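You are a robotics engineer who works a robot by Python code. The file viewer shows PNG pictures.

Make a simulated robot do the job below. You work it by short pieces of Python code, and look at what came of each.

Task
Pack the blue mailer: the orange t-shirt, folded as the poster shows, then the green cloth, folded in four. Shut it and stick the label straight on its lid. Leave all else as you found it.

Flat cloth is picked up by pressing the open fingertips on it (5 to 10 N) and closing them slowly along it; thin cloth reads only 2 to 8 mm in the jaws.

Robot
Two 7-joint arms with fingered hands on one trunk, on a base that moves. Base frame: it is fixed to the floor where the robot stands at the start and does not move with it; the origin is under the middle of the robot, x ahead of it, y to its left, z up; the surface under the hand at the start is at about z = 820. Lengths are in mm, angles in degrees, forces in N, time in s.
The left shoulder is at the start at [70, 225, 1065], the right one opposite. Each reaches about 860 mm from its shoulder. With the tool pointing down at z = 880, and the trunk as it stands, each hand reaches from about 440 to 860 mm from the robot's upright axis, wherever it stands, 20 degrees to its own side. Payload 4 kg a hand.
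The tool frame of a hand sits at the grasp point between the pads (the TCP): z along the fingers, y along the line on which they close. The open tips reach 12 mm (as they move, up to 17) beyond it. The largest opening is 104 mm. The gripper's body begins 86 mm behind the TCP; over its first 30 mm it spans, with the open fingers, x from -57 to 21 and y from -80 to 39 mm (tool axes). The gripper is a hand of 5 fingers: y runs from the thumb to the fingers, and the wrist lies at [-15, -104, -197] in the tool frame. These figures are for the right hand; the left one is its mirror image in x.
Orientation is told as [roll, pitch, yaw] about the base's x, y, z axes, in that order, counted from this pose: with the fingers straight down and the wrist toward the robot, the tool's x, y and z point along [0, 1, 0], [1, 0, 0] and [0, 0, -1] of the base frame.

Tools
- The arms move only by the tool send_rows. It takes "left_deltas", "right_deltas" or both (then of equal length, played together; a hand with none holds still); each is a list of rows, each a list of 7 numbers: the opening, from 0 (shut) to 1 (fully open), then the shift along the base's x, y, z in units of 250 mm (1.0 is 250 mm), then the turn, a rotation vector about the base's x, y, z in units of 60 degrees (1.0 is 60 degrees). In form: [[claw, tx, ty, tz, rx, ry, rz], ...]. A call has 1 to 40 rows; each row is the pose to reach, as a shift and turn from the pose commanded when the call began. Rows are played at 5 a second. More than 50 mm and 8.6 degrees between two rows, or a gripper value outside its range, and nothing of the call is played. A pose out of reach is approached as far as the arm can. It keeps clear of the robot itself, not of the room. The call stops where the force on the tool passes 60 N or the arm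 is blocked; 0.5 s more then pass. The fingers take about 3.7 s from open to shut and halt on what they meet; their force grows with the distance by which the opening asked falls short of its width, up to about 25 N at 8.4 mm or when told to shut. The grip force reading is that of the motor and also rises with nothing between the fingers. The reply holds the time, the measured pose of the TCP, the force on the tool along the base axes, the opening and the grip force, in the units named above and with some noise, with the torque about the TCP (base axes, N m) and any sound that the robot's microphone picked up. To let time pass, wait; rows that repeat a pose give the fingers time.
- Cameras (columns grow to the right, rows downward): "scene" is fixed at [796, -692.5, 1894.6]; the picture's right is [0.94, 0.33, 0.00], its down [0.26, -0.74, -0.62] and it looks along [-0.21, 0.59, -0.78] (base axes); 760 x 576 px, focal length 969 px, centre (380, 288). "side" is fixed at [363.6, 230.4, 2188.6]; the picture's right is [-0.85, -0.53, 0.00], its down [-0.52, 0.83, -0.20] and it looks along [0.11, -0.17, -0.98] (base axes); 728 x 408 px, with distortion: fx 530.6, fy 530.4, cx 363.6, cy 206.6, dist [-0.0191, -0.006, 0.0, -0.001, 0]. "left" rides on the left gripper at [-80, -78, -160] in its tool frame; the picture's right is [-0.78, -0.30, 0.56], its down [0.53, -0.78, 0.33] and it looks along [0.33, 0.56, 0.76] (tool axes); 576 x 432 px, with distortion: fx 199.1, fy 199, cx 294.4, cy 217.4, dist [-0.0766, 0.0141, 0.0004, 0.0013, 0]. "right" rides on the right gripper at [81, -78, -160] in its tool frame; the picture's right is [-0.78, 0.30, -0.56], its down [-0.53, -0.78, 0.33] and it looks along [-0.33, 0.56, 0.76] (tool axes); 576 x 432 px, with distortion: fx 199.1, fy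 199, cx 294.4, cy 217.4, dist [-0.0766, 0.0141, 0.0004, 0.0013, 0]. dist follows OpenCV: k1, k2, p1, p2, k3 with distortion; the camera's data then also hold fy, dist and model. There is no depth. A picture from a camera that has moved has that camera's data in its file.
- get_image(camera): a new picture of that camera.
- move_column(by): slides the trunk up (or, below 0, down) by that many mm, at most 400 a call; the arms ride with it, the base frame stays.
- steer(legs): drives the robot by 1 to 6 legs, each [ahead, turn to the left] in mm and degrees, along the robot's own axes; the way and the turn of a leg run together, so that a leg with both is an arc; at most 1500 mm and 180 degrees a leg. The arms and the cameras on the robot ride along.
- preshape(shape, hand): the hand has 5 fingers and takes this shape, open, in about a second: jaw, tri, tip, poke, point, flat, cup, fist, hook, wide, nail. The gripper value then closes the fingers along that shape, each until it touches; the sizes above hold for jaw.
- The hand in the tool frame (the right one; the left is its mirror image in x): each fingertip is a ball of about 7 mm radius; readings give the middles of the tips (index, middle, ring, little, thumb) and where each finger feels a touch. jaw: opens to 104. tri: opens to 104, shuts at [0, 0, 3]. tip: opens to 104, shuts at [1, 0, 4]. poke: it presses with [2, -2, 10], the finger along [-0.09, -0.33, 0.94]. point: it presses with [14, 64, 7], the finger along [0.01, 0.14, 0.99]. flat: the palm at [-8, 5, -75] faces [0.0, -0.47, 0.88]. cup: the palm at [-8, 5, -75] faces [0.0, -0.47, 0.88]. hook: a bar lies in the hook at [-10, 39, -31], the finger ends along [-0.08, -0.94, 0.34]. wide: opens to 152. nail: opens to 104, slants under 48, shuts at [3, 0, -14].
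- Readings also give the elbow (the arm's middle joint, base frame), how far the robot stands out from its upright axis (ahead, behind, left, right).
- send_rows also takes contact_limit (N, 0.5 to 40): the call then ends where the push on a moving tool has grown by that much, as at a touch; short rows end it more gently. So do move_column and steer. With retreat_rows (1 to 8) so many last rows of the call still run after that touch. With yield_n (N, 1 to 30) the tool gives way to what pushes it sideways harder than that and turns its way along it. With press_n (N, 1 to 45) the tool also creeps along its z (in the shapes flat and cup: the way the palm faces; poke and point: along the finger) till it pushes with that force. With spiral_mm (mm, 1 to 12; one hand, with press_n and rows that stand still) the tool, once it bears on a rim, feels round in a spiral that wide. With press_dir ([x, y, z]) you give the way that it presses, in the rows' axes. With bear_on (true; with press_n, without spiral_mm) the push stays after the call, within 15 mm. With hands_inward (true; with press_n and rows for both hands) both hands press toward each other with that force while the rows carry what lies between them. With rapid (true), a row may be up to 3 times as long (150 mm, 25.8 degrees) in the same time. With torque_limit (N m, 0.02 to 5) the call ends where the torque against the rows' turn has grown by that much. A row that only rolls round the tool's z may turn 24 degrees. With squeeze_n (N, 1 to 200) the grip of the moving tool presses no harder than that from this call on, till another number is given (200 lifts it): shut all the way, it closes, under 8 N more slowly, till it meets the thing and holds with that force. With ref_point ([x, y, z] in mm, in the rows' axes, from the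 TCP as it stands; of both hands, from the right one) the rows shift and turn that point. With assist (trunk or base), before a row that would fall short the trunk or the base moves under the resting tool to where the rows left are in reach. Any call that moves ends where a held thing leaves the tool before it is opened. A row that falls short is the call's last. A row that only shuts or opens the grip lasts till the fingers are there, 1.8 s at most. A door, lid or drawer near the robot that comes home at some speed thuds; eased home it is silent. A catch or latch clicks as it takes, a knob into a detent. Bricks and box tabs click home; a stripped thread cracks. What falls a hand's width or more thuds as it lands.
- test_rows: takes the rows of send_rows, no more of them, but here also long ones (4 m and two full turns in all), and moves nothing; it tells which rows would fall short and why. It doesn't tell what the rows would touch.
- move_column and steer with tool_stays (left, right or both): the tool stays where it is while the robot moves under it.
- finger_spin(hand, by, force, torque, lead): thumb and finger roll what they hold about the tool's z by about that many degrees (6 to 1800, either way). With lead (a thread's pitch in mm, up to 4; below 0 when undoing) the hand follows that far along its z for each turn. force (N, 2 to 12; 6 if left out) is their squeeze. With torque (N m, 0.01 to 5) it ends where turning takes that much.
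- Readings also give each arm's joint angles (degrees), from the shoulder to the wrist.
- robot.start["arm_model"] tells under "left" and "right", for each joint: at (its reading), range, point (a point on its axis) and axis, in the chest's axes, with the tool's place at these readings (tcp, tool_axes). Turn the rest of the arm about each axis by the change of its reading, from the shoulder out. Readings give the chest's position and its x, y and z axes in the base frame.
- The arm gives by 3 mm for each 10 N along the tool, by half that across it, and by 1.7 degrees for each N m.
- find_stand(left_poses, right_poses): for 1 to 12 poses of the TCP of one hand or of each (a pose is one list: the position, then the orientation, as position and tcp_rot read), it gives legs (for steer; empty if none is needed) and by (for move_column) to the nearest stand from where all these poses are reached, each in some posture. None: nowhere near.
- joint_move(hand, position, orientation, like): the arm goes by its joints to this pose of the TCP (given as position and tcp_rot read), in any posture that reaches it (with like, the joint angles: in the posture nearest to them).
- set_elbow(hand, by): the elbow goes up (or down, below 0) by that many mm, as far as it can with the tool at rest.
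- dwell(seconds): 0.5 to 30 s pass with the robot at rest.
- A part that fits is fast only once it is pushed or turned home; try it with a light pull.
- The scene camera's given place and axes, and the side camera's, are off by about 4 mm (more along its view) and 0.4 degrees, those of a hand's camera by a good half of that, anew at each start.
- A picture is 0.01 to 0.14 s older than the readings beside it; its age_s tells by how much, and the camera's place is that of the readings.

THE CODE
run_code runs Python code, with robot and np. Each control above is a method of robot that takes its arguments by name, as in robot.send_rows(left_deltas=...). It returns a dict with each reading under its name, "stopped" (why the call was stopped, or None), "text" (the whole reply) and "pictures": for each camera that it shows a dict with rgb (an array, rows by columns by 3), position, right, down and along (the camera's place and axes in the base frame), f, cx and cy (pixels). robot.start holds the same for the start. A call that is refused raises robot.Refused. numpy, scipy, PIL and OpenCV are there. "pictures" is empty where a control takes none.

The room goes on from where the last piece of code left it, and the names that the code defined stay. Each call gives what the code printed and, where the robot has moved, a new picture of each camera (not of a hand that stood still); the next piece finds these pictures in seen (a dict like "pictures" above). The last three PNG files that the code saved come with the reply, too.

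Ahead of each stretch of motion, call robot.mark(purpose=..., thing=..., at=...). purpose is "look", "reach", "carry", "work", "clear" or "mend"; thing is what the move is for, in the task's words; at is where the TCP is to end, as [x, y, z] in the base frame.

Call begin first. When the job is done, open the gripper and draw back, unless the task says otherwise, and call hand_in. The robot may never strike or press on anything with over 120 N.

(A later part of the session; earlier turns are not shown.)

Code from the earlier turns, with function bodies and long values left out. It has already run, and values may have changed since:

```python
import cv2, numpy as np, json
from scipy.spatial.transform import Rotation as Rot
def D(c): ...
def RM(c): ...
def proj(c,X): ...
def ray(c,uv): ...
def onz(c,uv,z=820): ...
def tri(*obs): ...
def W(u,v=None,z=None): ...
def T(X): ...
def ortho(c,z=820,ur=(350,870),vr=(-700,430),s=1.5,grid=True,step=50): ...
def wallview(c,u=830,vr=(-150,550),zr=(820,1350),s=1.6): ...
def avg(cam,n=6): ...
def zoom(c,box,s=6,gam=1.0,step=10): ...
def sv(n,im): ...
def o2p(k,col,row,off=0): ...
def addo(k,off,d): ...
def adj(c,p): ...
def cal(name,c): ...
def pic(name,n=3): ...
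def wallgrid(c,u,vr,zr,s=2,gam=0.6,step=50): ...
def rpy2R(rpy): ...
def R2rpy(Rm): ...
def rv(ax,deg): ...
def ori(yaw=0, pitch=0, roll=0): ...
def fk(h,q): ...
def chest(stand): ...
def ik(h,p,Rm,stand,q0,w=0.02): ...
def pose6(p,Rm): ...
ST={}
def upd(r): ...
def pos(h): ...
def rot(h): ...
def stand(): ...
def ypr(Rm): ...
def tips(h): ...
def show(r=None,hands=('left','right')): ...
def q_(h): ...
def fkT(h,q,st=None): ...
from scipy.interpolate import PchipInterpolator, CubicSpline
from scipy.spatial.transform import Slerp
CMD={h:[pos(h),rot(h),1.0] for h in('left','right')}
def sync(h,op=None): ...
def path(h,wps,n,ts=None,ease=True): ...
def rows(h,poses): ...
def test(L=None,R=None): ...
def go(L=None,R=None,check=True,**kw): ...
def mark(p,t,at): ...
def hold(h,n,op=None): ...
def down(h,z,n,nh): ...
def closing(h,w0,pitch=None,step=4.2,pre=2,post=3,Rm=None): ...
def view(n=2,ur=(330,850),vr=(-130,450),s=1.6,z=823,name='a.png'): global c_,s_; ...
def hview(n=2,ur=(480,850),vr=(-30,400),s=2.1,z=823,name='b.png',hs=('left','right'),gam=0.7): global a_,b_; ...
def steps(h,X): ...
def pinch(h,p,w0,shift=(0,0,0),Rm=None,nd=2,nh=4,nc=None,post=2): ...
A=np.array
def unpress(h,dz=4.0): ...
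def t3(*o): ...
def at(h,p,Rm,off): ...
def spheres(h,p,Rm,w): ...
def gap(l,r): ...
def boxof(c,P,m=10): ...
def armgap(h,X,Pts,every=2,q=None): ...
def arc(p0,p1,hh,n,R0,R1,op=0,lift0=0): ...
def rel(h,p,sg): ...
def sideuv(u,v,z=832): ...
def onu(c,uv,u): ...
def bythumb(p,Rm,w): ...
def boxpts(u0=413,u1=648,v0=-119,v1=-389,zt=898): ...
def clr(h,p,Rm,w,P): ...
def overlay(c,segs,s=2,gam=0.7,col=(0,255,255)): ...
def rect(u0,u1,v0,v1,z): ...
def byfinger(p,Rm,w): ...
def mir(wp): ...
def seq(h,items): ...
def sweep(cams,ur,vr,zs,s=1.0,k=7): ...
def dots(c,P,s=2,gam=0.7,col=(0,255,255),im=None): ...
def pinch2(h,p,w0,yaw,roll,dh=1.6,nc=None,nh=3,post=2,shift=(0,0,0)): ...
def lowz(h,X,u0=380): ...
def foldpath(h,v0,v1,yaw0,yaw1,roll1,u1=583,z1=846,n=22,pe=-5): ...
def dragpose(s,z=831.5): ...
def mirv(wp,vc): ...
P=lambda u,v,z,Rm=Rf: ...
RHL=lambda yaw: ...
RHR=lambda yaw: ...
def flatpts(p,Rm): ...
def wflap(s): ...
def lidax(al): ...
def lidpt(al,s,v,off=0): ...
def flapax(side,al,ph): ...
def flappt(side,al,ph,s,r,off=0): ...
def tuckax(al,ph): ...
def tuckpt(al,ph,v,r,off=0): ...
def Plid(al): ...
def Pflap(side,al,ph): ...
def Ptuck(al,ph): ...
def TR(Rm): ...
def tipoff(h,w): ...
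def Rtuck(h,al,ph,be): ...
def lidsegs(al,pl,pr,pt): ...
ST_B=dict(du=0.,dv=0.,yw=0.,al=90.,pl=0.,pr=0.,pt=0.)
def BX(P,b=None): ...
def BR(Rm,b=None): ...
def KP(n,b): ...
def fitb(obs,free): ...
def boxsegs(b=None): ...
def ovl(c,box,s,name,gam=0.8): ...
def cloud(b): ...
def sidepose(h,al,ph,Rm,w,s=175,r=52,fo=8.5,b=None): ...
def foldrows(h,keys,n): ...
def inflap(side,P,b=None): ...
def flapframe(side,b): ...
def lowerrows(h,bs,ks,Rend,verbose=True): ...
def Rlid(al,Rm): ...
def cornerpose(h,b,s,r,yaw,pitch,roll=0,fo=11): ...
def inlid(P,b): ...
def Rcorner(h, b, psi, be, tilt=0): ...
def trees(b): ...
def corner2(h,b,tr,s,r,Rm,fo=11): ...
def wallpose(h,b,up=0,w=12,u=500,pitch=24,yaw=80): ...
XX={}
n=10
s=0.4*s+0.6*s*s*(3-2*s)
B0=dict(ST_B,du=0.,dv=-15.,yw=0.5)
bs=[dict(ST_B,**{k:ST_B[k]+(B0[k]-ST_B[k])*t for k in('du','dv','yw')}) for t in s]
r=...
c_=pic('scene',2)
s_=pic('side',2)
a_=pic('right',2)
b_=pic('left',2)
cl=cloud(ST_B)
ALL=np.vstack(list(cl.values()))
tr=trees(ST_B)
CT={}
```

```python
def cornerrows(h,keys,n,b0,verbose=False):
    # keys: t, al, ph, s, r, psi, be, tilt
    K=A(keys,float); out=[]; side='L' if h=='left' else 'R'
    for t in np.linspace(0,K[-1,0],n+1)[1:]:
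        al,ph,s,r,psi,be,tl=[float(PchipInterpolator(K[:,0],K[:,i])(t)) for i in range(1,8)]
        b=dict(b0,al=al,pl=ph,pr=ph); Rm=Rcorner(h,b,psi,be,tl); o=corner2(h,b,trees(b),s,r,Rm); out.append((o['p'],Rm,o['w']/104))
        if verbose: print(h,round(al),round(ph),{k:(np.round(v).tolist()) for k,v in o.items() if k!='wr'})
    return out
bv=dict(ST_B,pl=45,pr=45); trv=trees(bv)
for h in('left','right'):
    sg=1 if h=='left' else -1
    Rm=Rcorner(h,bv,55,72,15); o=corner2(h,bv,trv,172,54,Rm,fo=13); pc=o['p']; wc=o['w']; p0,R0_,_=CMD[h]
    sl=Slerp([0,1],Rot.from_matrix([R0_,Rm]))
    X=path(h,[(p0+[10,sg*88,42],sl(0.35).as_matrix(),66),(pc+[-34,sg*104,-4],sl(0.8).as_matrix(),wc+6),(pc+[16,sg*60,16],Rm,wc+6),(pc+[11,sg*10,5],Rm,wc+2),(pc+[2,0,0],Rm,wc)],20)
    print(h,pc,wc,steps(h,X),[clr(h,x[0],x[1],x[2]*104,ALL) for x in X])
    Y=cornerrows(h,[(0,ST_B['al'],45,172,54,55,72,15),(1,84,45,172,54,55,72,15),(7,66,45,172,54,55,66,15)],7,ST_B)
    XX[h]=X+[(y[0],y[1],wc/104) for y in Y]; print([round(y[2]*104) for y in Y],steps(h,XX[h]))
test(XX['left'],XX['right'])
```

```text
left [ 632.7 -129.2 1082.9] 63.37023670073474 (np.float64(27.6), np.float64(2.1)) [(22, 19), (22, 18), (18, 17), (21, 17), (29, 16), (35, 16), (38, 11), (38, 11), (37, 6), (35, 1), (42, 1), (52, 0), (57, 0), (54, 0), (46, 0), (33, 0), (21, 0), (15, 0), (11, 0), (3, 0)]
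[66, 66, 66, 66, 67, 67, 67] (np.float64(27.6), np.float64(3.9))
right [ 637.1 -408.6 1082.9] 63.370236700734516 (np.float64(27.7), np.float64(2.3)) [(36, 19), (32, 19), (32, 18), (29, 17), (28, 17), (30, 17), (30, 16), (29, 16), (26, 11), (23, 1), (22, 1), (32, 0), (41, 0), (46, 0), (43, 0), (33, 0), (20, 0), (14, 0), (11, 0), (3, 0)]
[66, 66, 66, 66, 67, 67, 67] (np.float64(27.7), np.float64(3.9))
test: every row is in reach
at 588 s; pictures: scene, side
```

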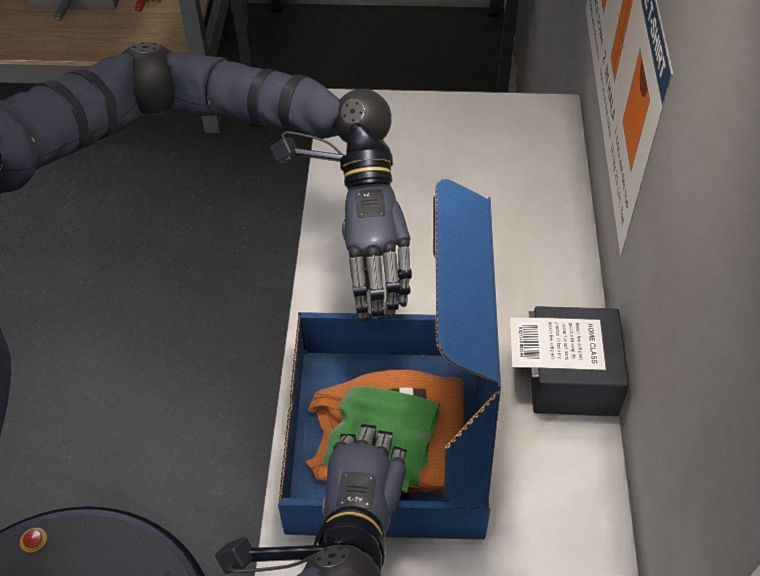

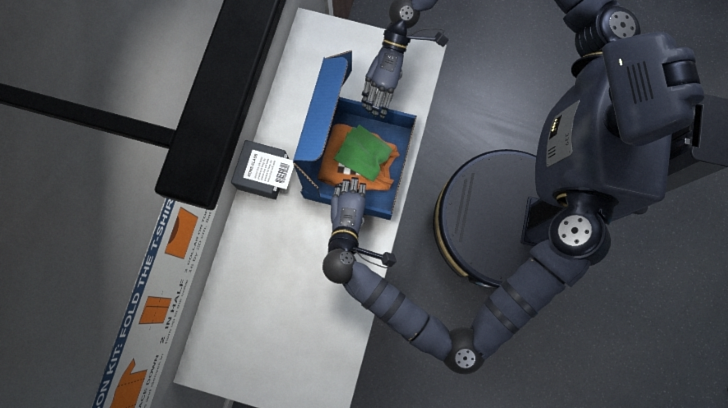

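```python
def keysq(phE): return [(0,66,45,172,54,55,66,15),(3,63,72,172,53,43,63,12),(7,58,phE,172,52,26,58,8),(12,42,phE,172,51,24,54,4),(18,23,phE,172,50,24,50,0)]
ZL=cornerrows('left',keysq(103),9,ST_B); ZR=cornerrows('right',keysq(110),9,ST_B)
ok=test(XX['left']+ZL,XX['right']+ZR)
if ok:
    mark('reach','mailer lid',XX['right'][19][0])
    r=go(L=XX['left'][:20],R=XX['right'][:20],check=False)
    if not r['stopped']:
        mark('work','mailer lid',XX['right'][-1][0])
        r=go(L=XX['left'][20:],R=XX['right'][20:],check=False)
    c_=pic('scene',2);s_=pic('side',2);a_=pic('right',2);b_=pic('left',2)
    ST_B['al']=66.
    ovl(c_,(220,100,600,570),3,'a.png'); ovl(s_,(250,30,480,260),6,'b.png',0.7)
```

```text
test: every row is in reach
t 592.0 stopped: None
  > left joints allow a turn about the tool's z of: [20.0, -20.0]
  > right joints allow a turn about the tool's z of: [30.0, -40.0]
stand [ -21.  -374.1    2.9 1146.1]
left [ 635.1 -129.7 1082.4] ypr [-54.4  16.3 -16.2] F [ 0.3 -0.9 -0.9] w 62.6 g 0.0 elbow [ 306.   47. 1140.] q [ 87.  36. -61.  49. -62.  81. 139.]
right [ 638.  -408.7 1083.2] ypr [56.3 16.1 16.1] F [-1.5 -1.9  0.9] w 61.4 g 0.1 elbow [ 341. -725. 1263.] q [ 115.   29. -122.   66.  -15.   46.  137.]
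t 594.1 stopped: None
  > left_touch: [[-14.7, 34.7, -48.1], -, -, -, -]
  > right_touch: [[16.7, 36.2, -47.0], -, -, -, -]
  > left joints allow a turn about the tool's z of: [320.0, -20.0]
  > right joints allow a turn about the tool's z of: [30.0, -330.0]
stand [ -20.6 -374.2    2.9 1146.1]
left [ 564.9 -133.6 1064.3] ypr [-61.8  27.3  -2.2] F [ 0.8 -0.9 -0.3] w 64.1 g 0.1 elbow [ 216.  127. 1093.] q [ 71.  56. -54.  85. -59.  61. 135.]
right [ 569.2 -407.5 1064.1] ypr [63.8 27.3  1.9] F [-1.7  2.   0.2] w 64.9 g 0.1 elbow [ 296. -800. 1257.] q [ 119.   44. -122.   98.  -23.   19.  128.]
at 594 s; pictures: scene, right, left, side, a.png, b.png
```

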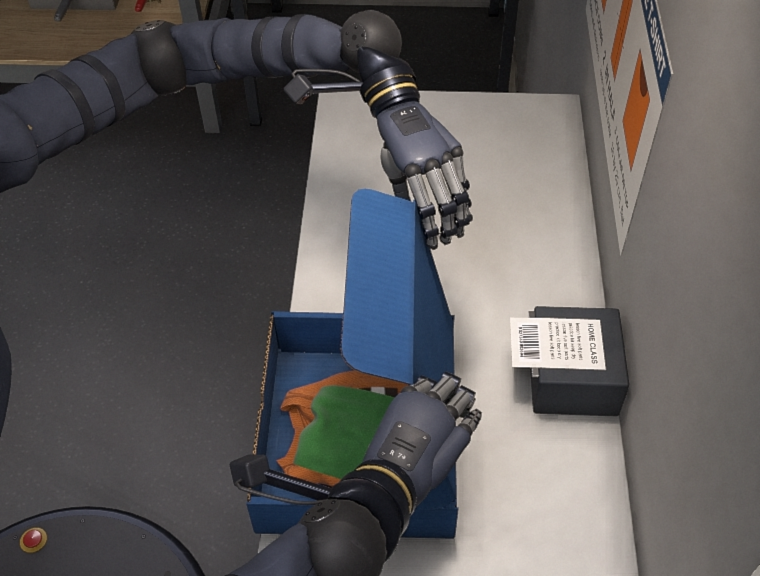

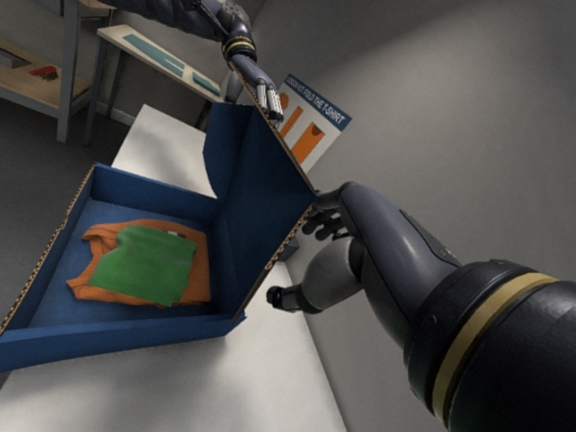

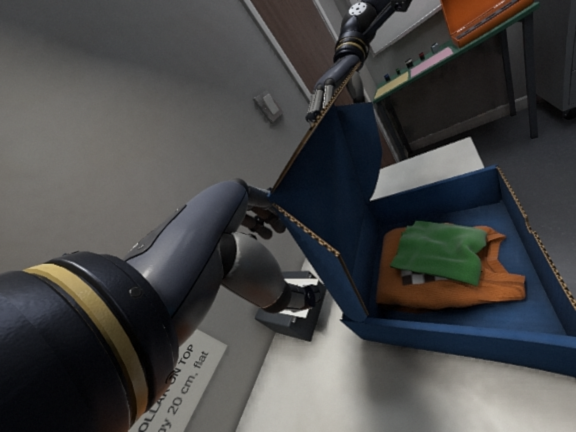

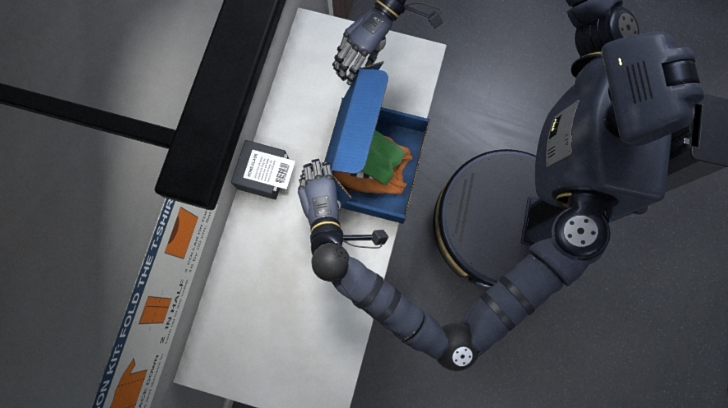

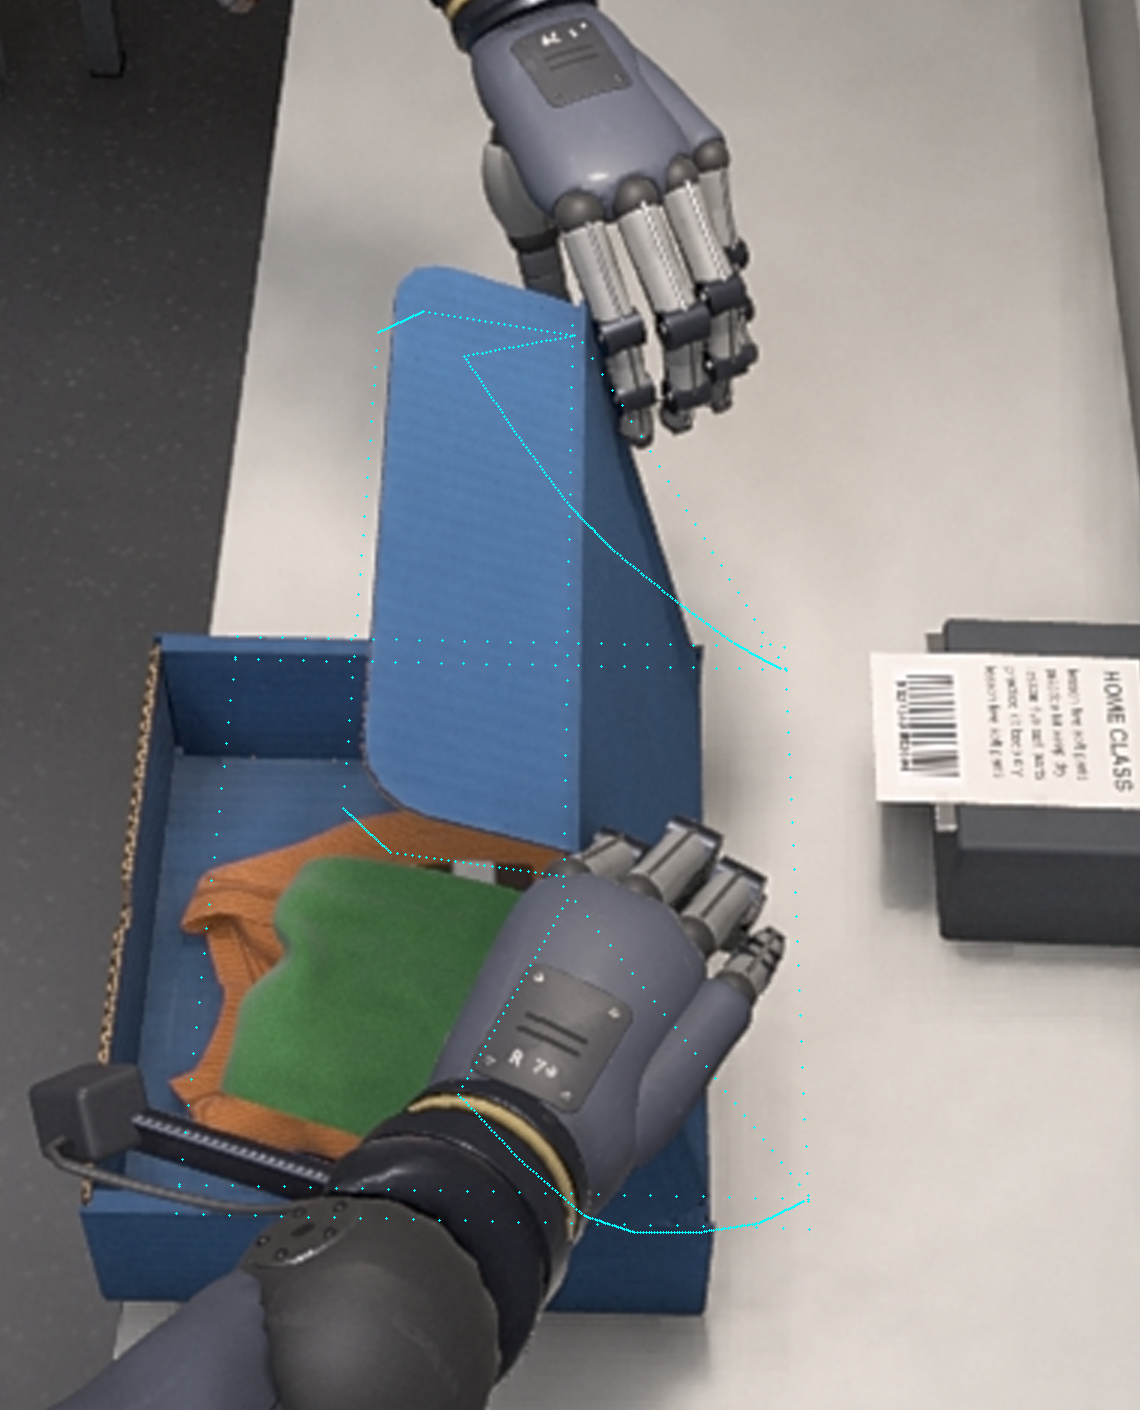

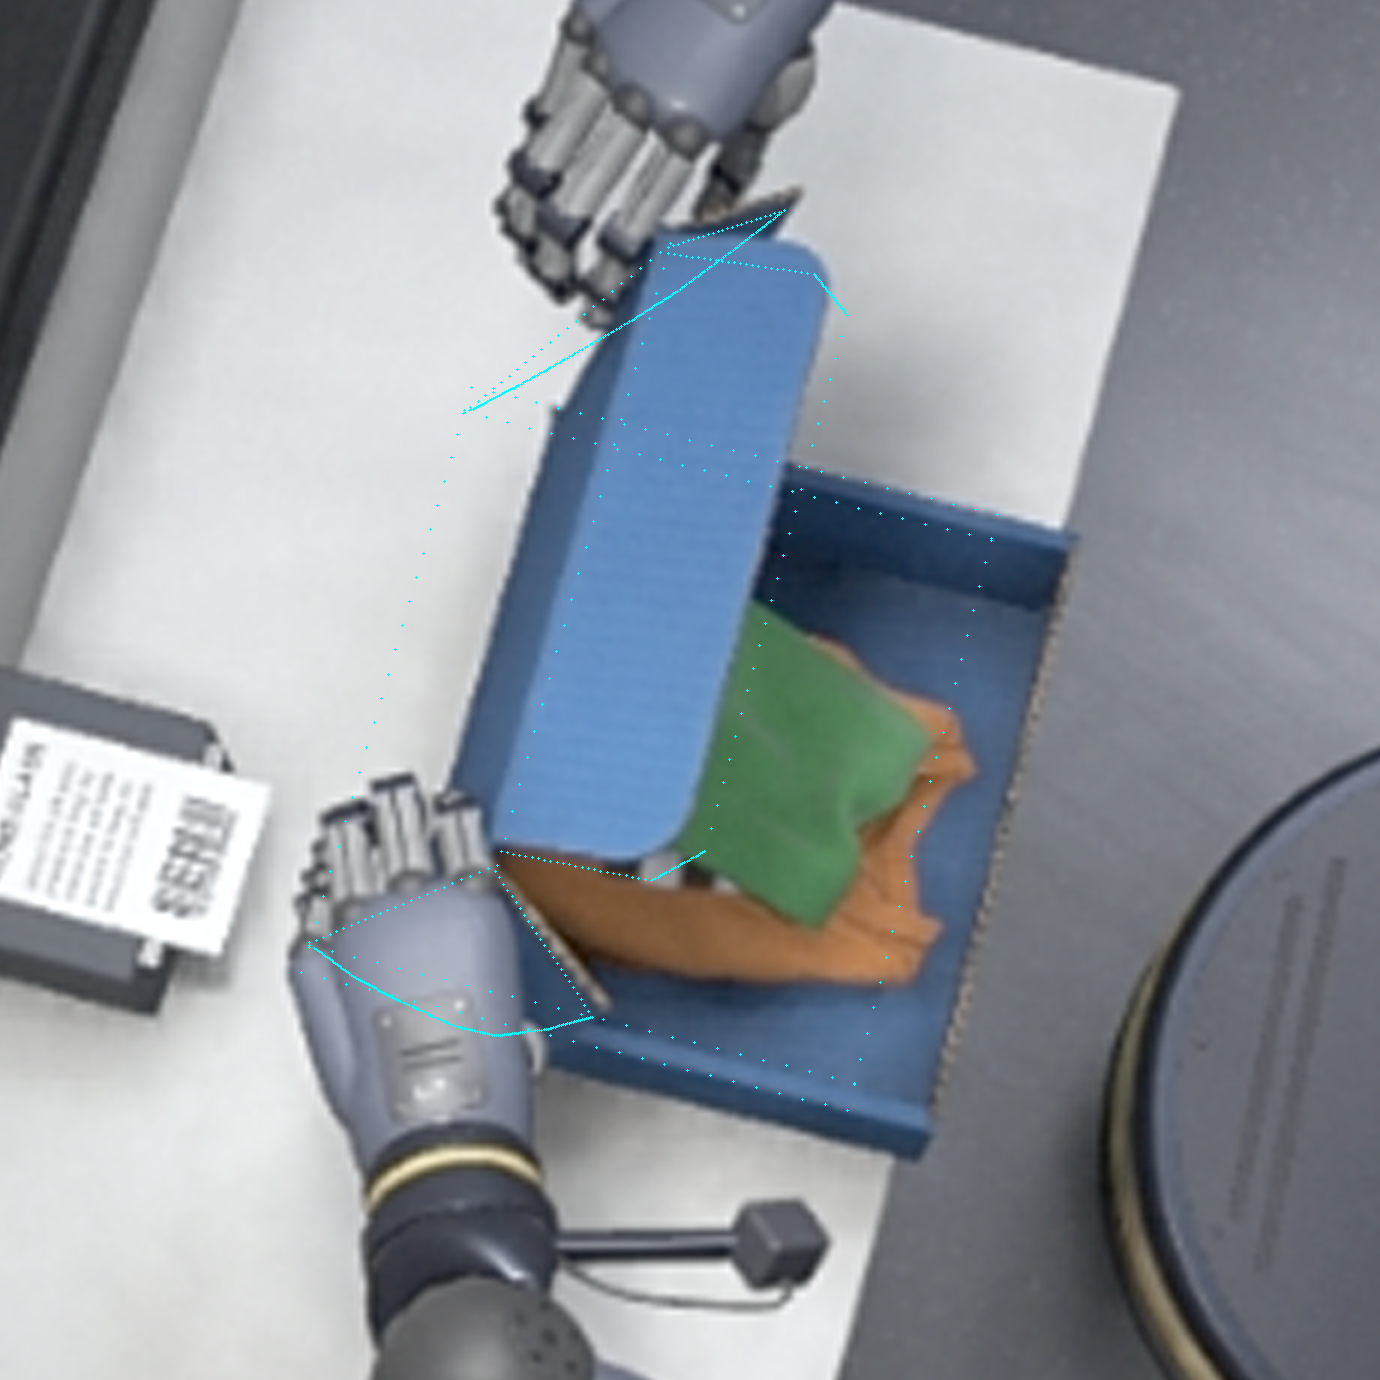

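```python
ST_B.update(du=-35,al=75)
fitb([(c_,'FL',(271.5,312)),(c_,'FR',(247,503)),(c_,'FRb',(255,533)),(c_,'RRb',(454,538)),(c_,'RL',(454,315.5)),(c_,'LL',(415,202)),
      (s_,'fR',(383.5,61)),(s_,'fL',(352,198)),(s_,'LR',(359,68.5)),(s_,'LL',(332,170.5)),(s_,'FR',(429,119)),(s_,'FL',(405.5,220)),
      (a_,'FL',(95,164)),(a_,'fL',(212,101)),(b_,'fL',(338,254)),(b_,'FR',(498,167)),(b_,'fR',(372,102))],['du','dv','yw','al','pl','pr'])
ovl(c_,(220,100,600,570),3,'a.png'); ovl(a_,(0,40,400,400),4,'b.png',0.6); ovl(b_,(200,40,576,400),4,'c.png',0.6)
for h,tc in(('left',(-14.7,34.7,-48.1)),('right',(16.7,36.2,-47.0))):
    P=pos(h)+TR(rot(h))@A(tc); print(h,'touch in lid',inlid(P,ST_B).round(1),'tips',inlid(tips(h),ST_B).round(), 'thumb in flap',inflap(h[0].upper(),tips(h))[4])
```

```text
{'du': -34.8, 'dv': -17.3, 'yw': 0.7, 'al': 76.4, 'pl': 62.9, 'pr': 47.9, 'pt': 54.0}
[('FL', (-0.0, -0.8)), ('FR', (-0.8, 0.3)), ('FRb', (-0.9, 0.1)), ('RRb', (-0.6, 0.7)), ('RL', (-0.4, -0.4)), ('LL', (-0.6, -1.9)), ('fR', (-0.4, 0.7)), ('fL', (-1.1, -1.5)), ('LR', (0.8, -1.7)), ('LL', (-1.8, 0.8)), ('FR', (0.4, -0.3)), ('FL', (-0.9, -1.8)), ('FL', (-0.2, -0.8)), ('fL', (1.0, 2.5)), ('fL', (1.2, 1.2)), ('FR', (-1.4, -1.6)), ('fR', (-0.6, 1.1))]
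left touch in lid [230.9  -1.3   0.2] tips [[183.  21.   8.]
 [179.  13.  23.]
 [179.   3.  38.]
 [184. -10.  48.]
 [155. -46. -27.]] thumb in flap [154.8  44.9  28.5]
right touch in lid [230.5 243.   -0.3] tips [[182. 224.   8.]
 [178. 232.  24.]
 [178. 240.  38.]
 [186. 252.  51.]
 [155. 290. -25.]] thumb in flap [154.5  49.4  17. ]
at 594 s; pictures: a.png, b.png, c.png
```

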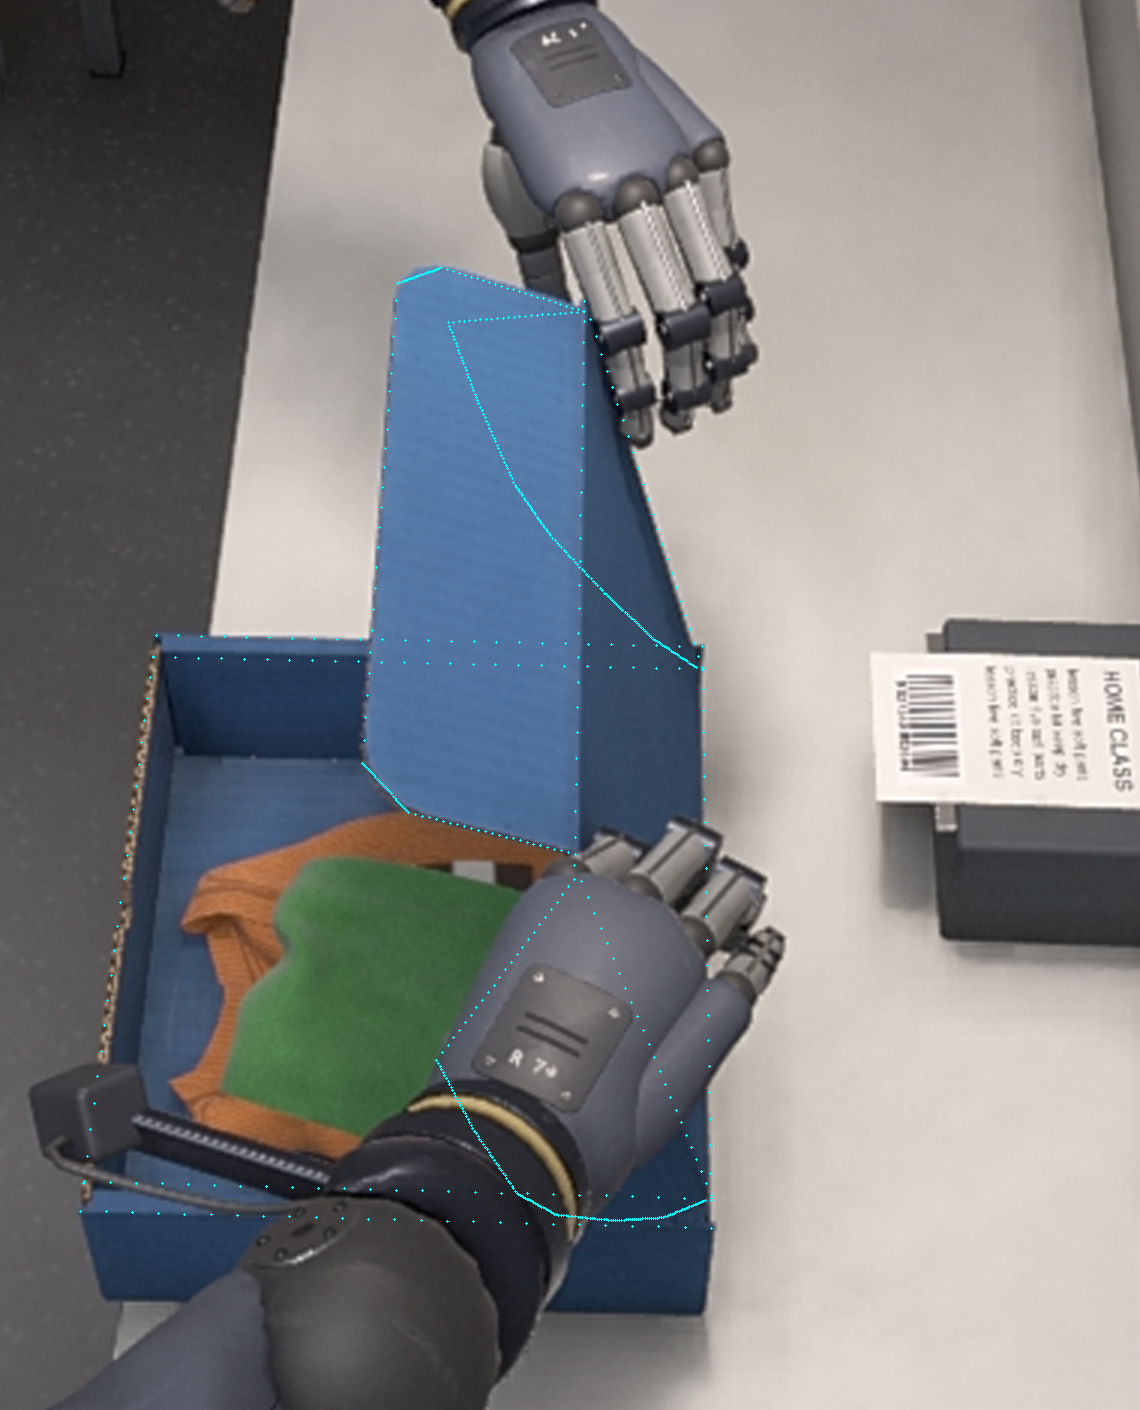

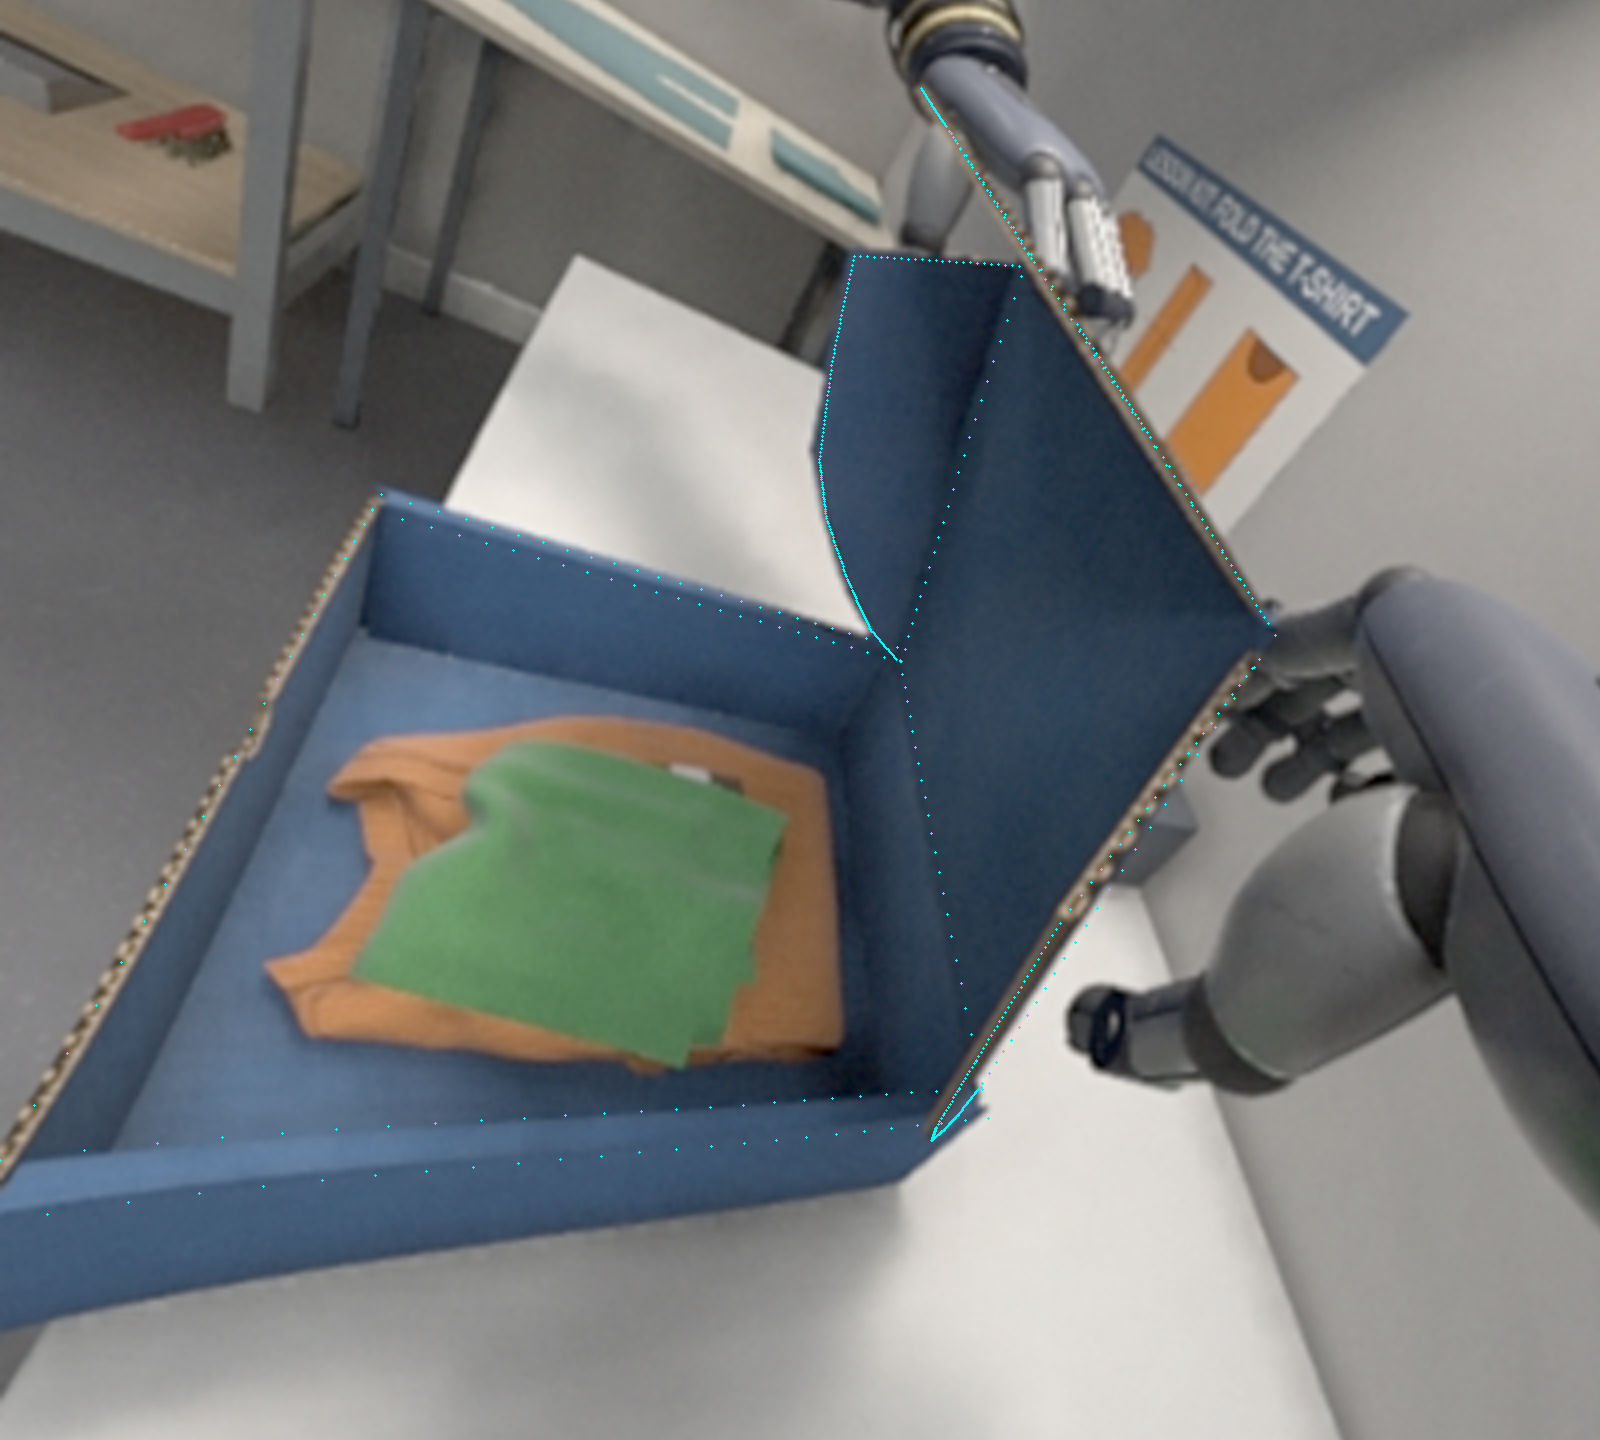

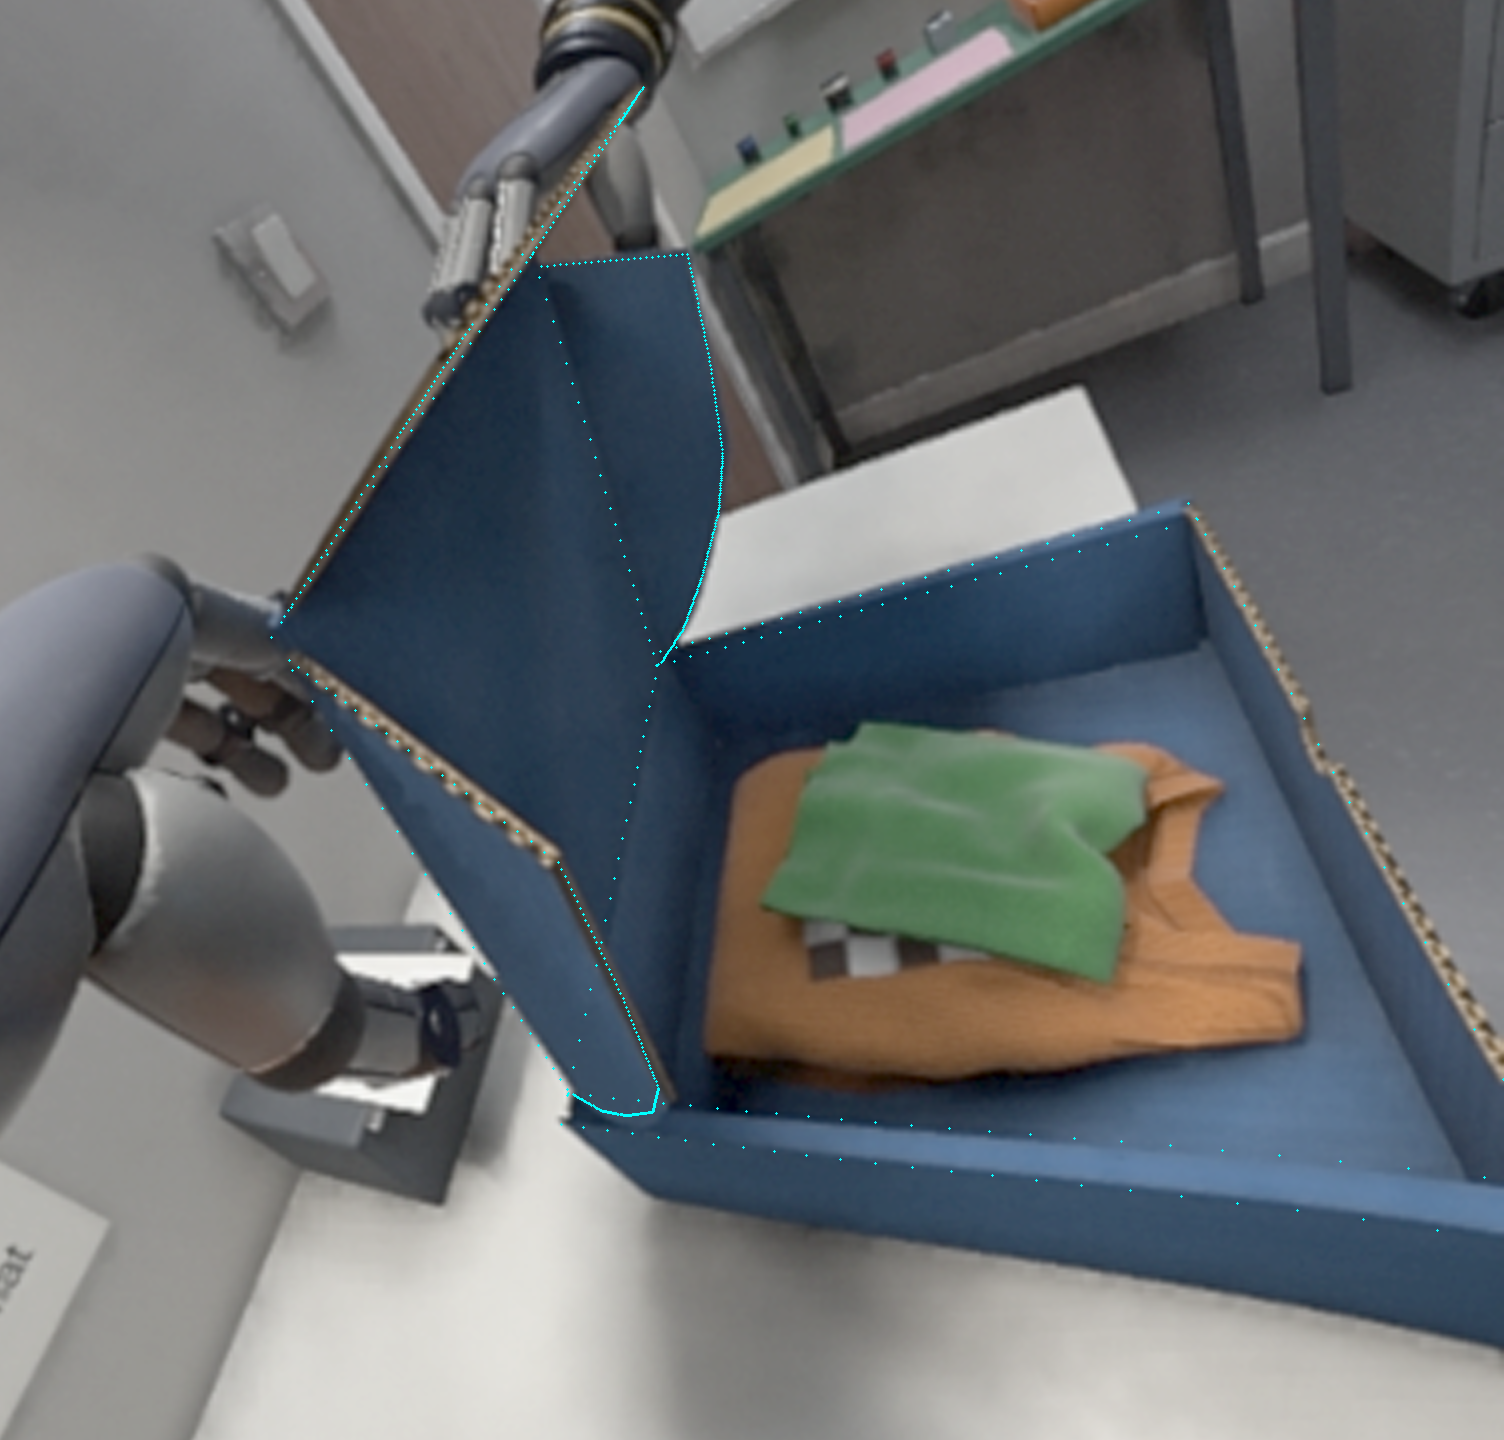

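```python
def dense(S,rr):
    P=[];R_=[]
    for f in range(4):
        for j in range(4):
            for t in(0,.25,.5,.75): P.append(S[5*f+j]*(1-t)+S[5*f+j+1]*t); R_.append(rr[5*f+j]*(1-t)+rr[5*f+j+1]*t)
    return A(P),A(R_)
def corner2(h,b,tr,s,r,Rm,fo=11,tol=1.0):
    side='L' if h=='left' else 'R'; th=BX(flappt(side,b['al'],b['pl' if side=='L' else 'pr'],s,r,fo),b); w=104.
    while w>10:
        p=at(h,th,Rm,(0,-w/2-7,2.5)); S,rr=spheres(h,p,Rm,w); D,dr=dense(S,rr); dd=tr['lid'].query(D)[0]-dr
        if dd.min()<tol: break
        w-=max(0.5,dd.min()-tol)
    d=tr['lid'].query(S)[0]-rr
    dF=tr[side].query(S)[0]-rr; ix=inlid(S[0],b)
    if h=='right': ix[1]=244-ix[1]
    return dict(p=p,w=w,c=dd.argmin()/4.,ix=ix,body=d[20:].min(),thb=dF[25:28].min(),fing=dF[:24].min(),box=(tr['box'].query(S)[0]-rr).min(),low=(S[:,2]-rr).min(),wr=S[23])
tr=trees(ST_B)
for h in('left','right'):
    S,rr=spheres(h,pos(h),rot(h),ST[h+'_gripper_width']); D,dr=dense(S,rr); print(h,(tr['lid'].query(D)[0]-dr)[:16].round())
def keysq(ph0,phE): return [(0,76.4,ph0,157,50,56.5,66,5),(2,75,ph0+14,162,53,50,64,8),(5,72.5,84,166,53,38,60,8),(9,68,phE,168,52,26,57,8)]
SQ_L=cornerrows('left',keysq(42,103),9,ST_B,True); SQ_R=cornerrows('right',keysq(42,110),9,ST_B,True)
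print(steps('left',SQ_L),steps('right',SQ_R),CMD['left'][0],CMD['right'][0]); test(SQ_L,SQ_R)
```

```text
left [ 0.  1.  3.  4.  6.  6.  6.  6.  6.  5.  4.  5.  9. 13. 17. 22.]
right [ 1.  2.  4.  5.  7.  7.  7.  7.  7.  5.  5.  6.  9. 13. 17. 22.]
left 76 49 {'p': [562.0, -135.0, 1058.0], 'w': 62.0, 'c': 0.0, 'ix': [171.0, 21.0, 9.0], 'body': 30.0, 'thb': 10.0, 'fing': 15.0, 'box': 143.0, 'low': 1038.0}
left 75 56 {'p': [556.0, -139.0, 1060.0], 'w': 66.0, 'c': 0.0, 'ix': [175.0, 26.0, 9.0], 'body': 28.0, 'thb': 11.0, 'fing': 16.0, 'box': 141.0, 'low': 1037.0}
left 74 65 {'p': [551.0, -145.0, 1060.0], 'w': 68.0, 'c': 0.0, 'ix': [177.0, 30.0, 9.0], 'body': 25.0, 'thb': 13.0, 'fing': 16.0, 'box': 139.0, 'low': 1036.0}
left 73 76 {'p': [546.0, -151.0, 1060.0], 'w': 69.0, 'c': 0.0, 'ix': [179.0, 35.0, 9.0], 'body': 21.0, 'thb': 14.0, 'fing': 16.0, 'box': 137.0, 'low': 1035.0}
left 72 84 {'p': [541.0, -156.0, 1059.0], 'w': 68.0, 'c': 0.0, 'ix': [180.0, 37.0, 9.0], 'body': 19.0, 'thb': 15.0, 'fing': 15.0, 'box': 135.0, 'low': 1033.0}
left 72 90 {'p': [537.0, -159.0, 1058.0], 'w': 66.0, 'c': 0.0, 'ix': [180.0, 38.0, 8.0], 'body': 18.0, 'thb': 15.0, 'fing': 15.0, 'box': 134.0, 'low': 1032.0}
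left 70 96 {'p': [534.0, -162.0, 1057.0], 'w': 63.0, 'c': 0.0, 'ix': [181.0, 39.0, 9.0], 'body': 17.0, 'thb': 16.0, 'fing': 14.0, 'box': 132.0, 'low': 1030.0}
left 69 100 {'p': [531.0, -164.0, 1055.0], 'w': 61.0, 'c': 0.0, 'ix': [181.0, 38.0, 9.0], 'body': 17.0, 'thb': 16.0, 'fing': 13.0, 'box': 131.0, 'low': 1029.0}
left 68 103 {'p': [527.0, -164.0, 1054.0], 'w': 58.0, 'c': 0.0, 'ix': [181.0, 37.0, 9.0], 'body': 17.0, 'thb': 16.0, 'fing': 12.0, 'box': 128.0, 'low': 1026.0}
right 76 49 {'p': [566.0, -406.0, 1058.0], 'w': 62.0, 'c': 0.0, 'ix': [171.0, 21.0, 9.0], 'body': 30.0, 'thb': 10.0, 'fing': 15.0, 'box': 143.0, 'low': 1038.0}
right 75 56 {'p': [560.0, -402.0, 1060.0], 'w': 66.0, 'c': 0.0, 'ix': [175.0, 26.0, 9.0], 'body': 28.0, 'thb': 11.0, 'fing': 16.0, 'box': 141.0, 'low': 1037.0}
right 74 65 {'p': [554.0, -397.0, 1060.0], 'w': 68.0, 'c': 0.0, 'ix': [177.0, 30.0, 9.0], 'body': 25.0, 'thb': 13.0, 'fing': 16.0, 'box': 139.0, 'low': 1036.0}
right 73 75 {'p': [549.0, -391.0, 1060.0], 'w': 69.0, 'c': 0.0, 'ix': [179.0, 34.0, 9.0], 'body': 22.0, 'thb': 14.0, 'fing': 16.0, 'box': 137.0, 'low': 1035.0}
right 72 84 {'p': [544.0, -385.0, 1059.0], 'w': 68.0, 'c': 0.0, 'ix': [180.0, 37.0, 9.0], 'body': 19.0, 'thb': 15.0, 'fing': 15.0, 'box': 135.0, 'low': 1033.0}
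right 72 91 {'p': [540.0, -381.0, 1058.0], 'w': 66.0, 'c': 0.0, 'ix': [181.0, 40.0, 9.0], 'body': 16.0, 'thb': 16.0, 'fing': 15.0, 'box': 134.0, 'low': 1032.0}
right 70 98 {'p': [537.0, -377.0, 1057.0], 'w': 64.0, 'c': 0.0, 'ix': [181.0, 41.0, 9.0], 'body': 15.0, 'thb': 16.0, 'fing': 15.0, 'box': 132.0, 'low': 1030.0}
right 69 105 {'p': [533.0, -374.0, 1055.0], 'w': 60.0, 'c': 0.0, 'ix': [181.0, 42.0, 8.0], 'body': 13.0, 'thb': 16.0, 'fing': 14.0, 'box': 131.0, 'low': 1029.0}
right 68 110 {'p': [530.0, -371.0, 1054.0], 'w': 58.0, 'c': 0.0, 'ix': [181.0, 43.0, 9.0], 'body': 12.0, 'thb': 17.0, 'fing': 14.0, 'box': 129.0, 'low': 1027.0}
(np.float64(8.3), np.float64(16.3)) (np.float64(8.0), np.float64(16.4)) [ 564.8 -132.9 1064.6] [ 569.1 -407.  1064.6]
test: every row is in reach
at 594 s; pictures: scene, side
```

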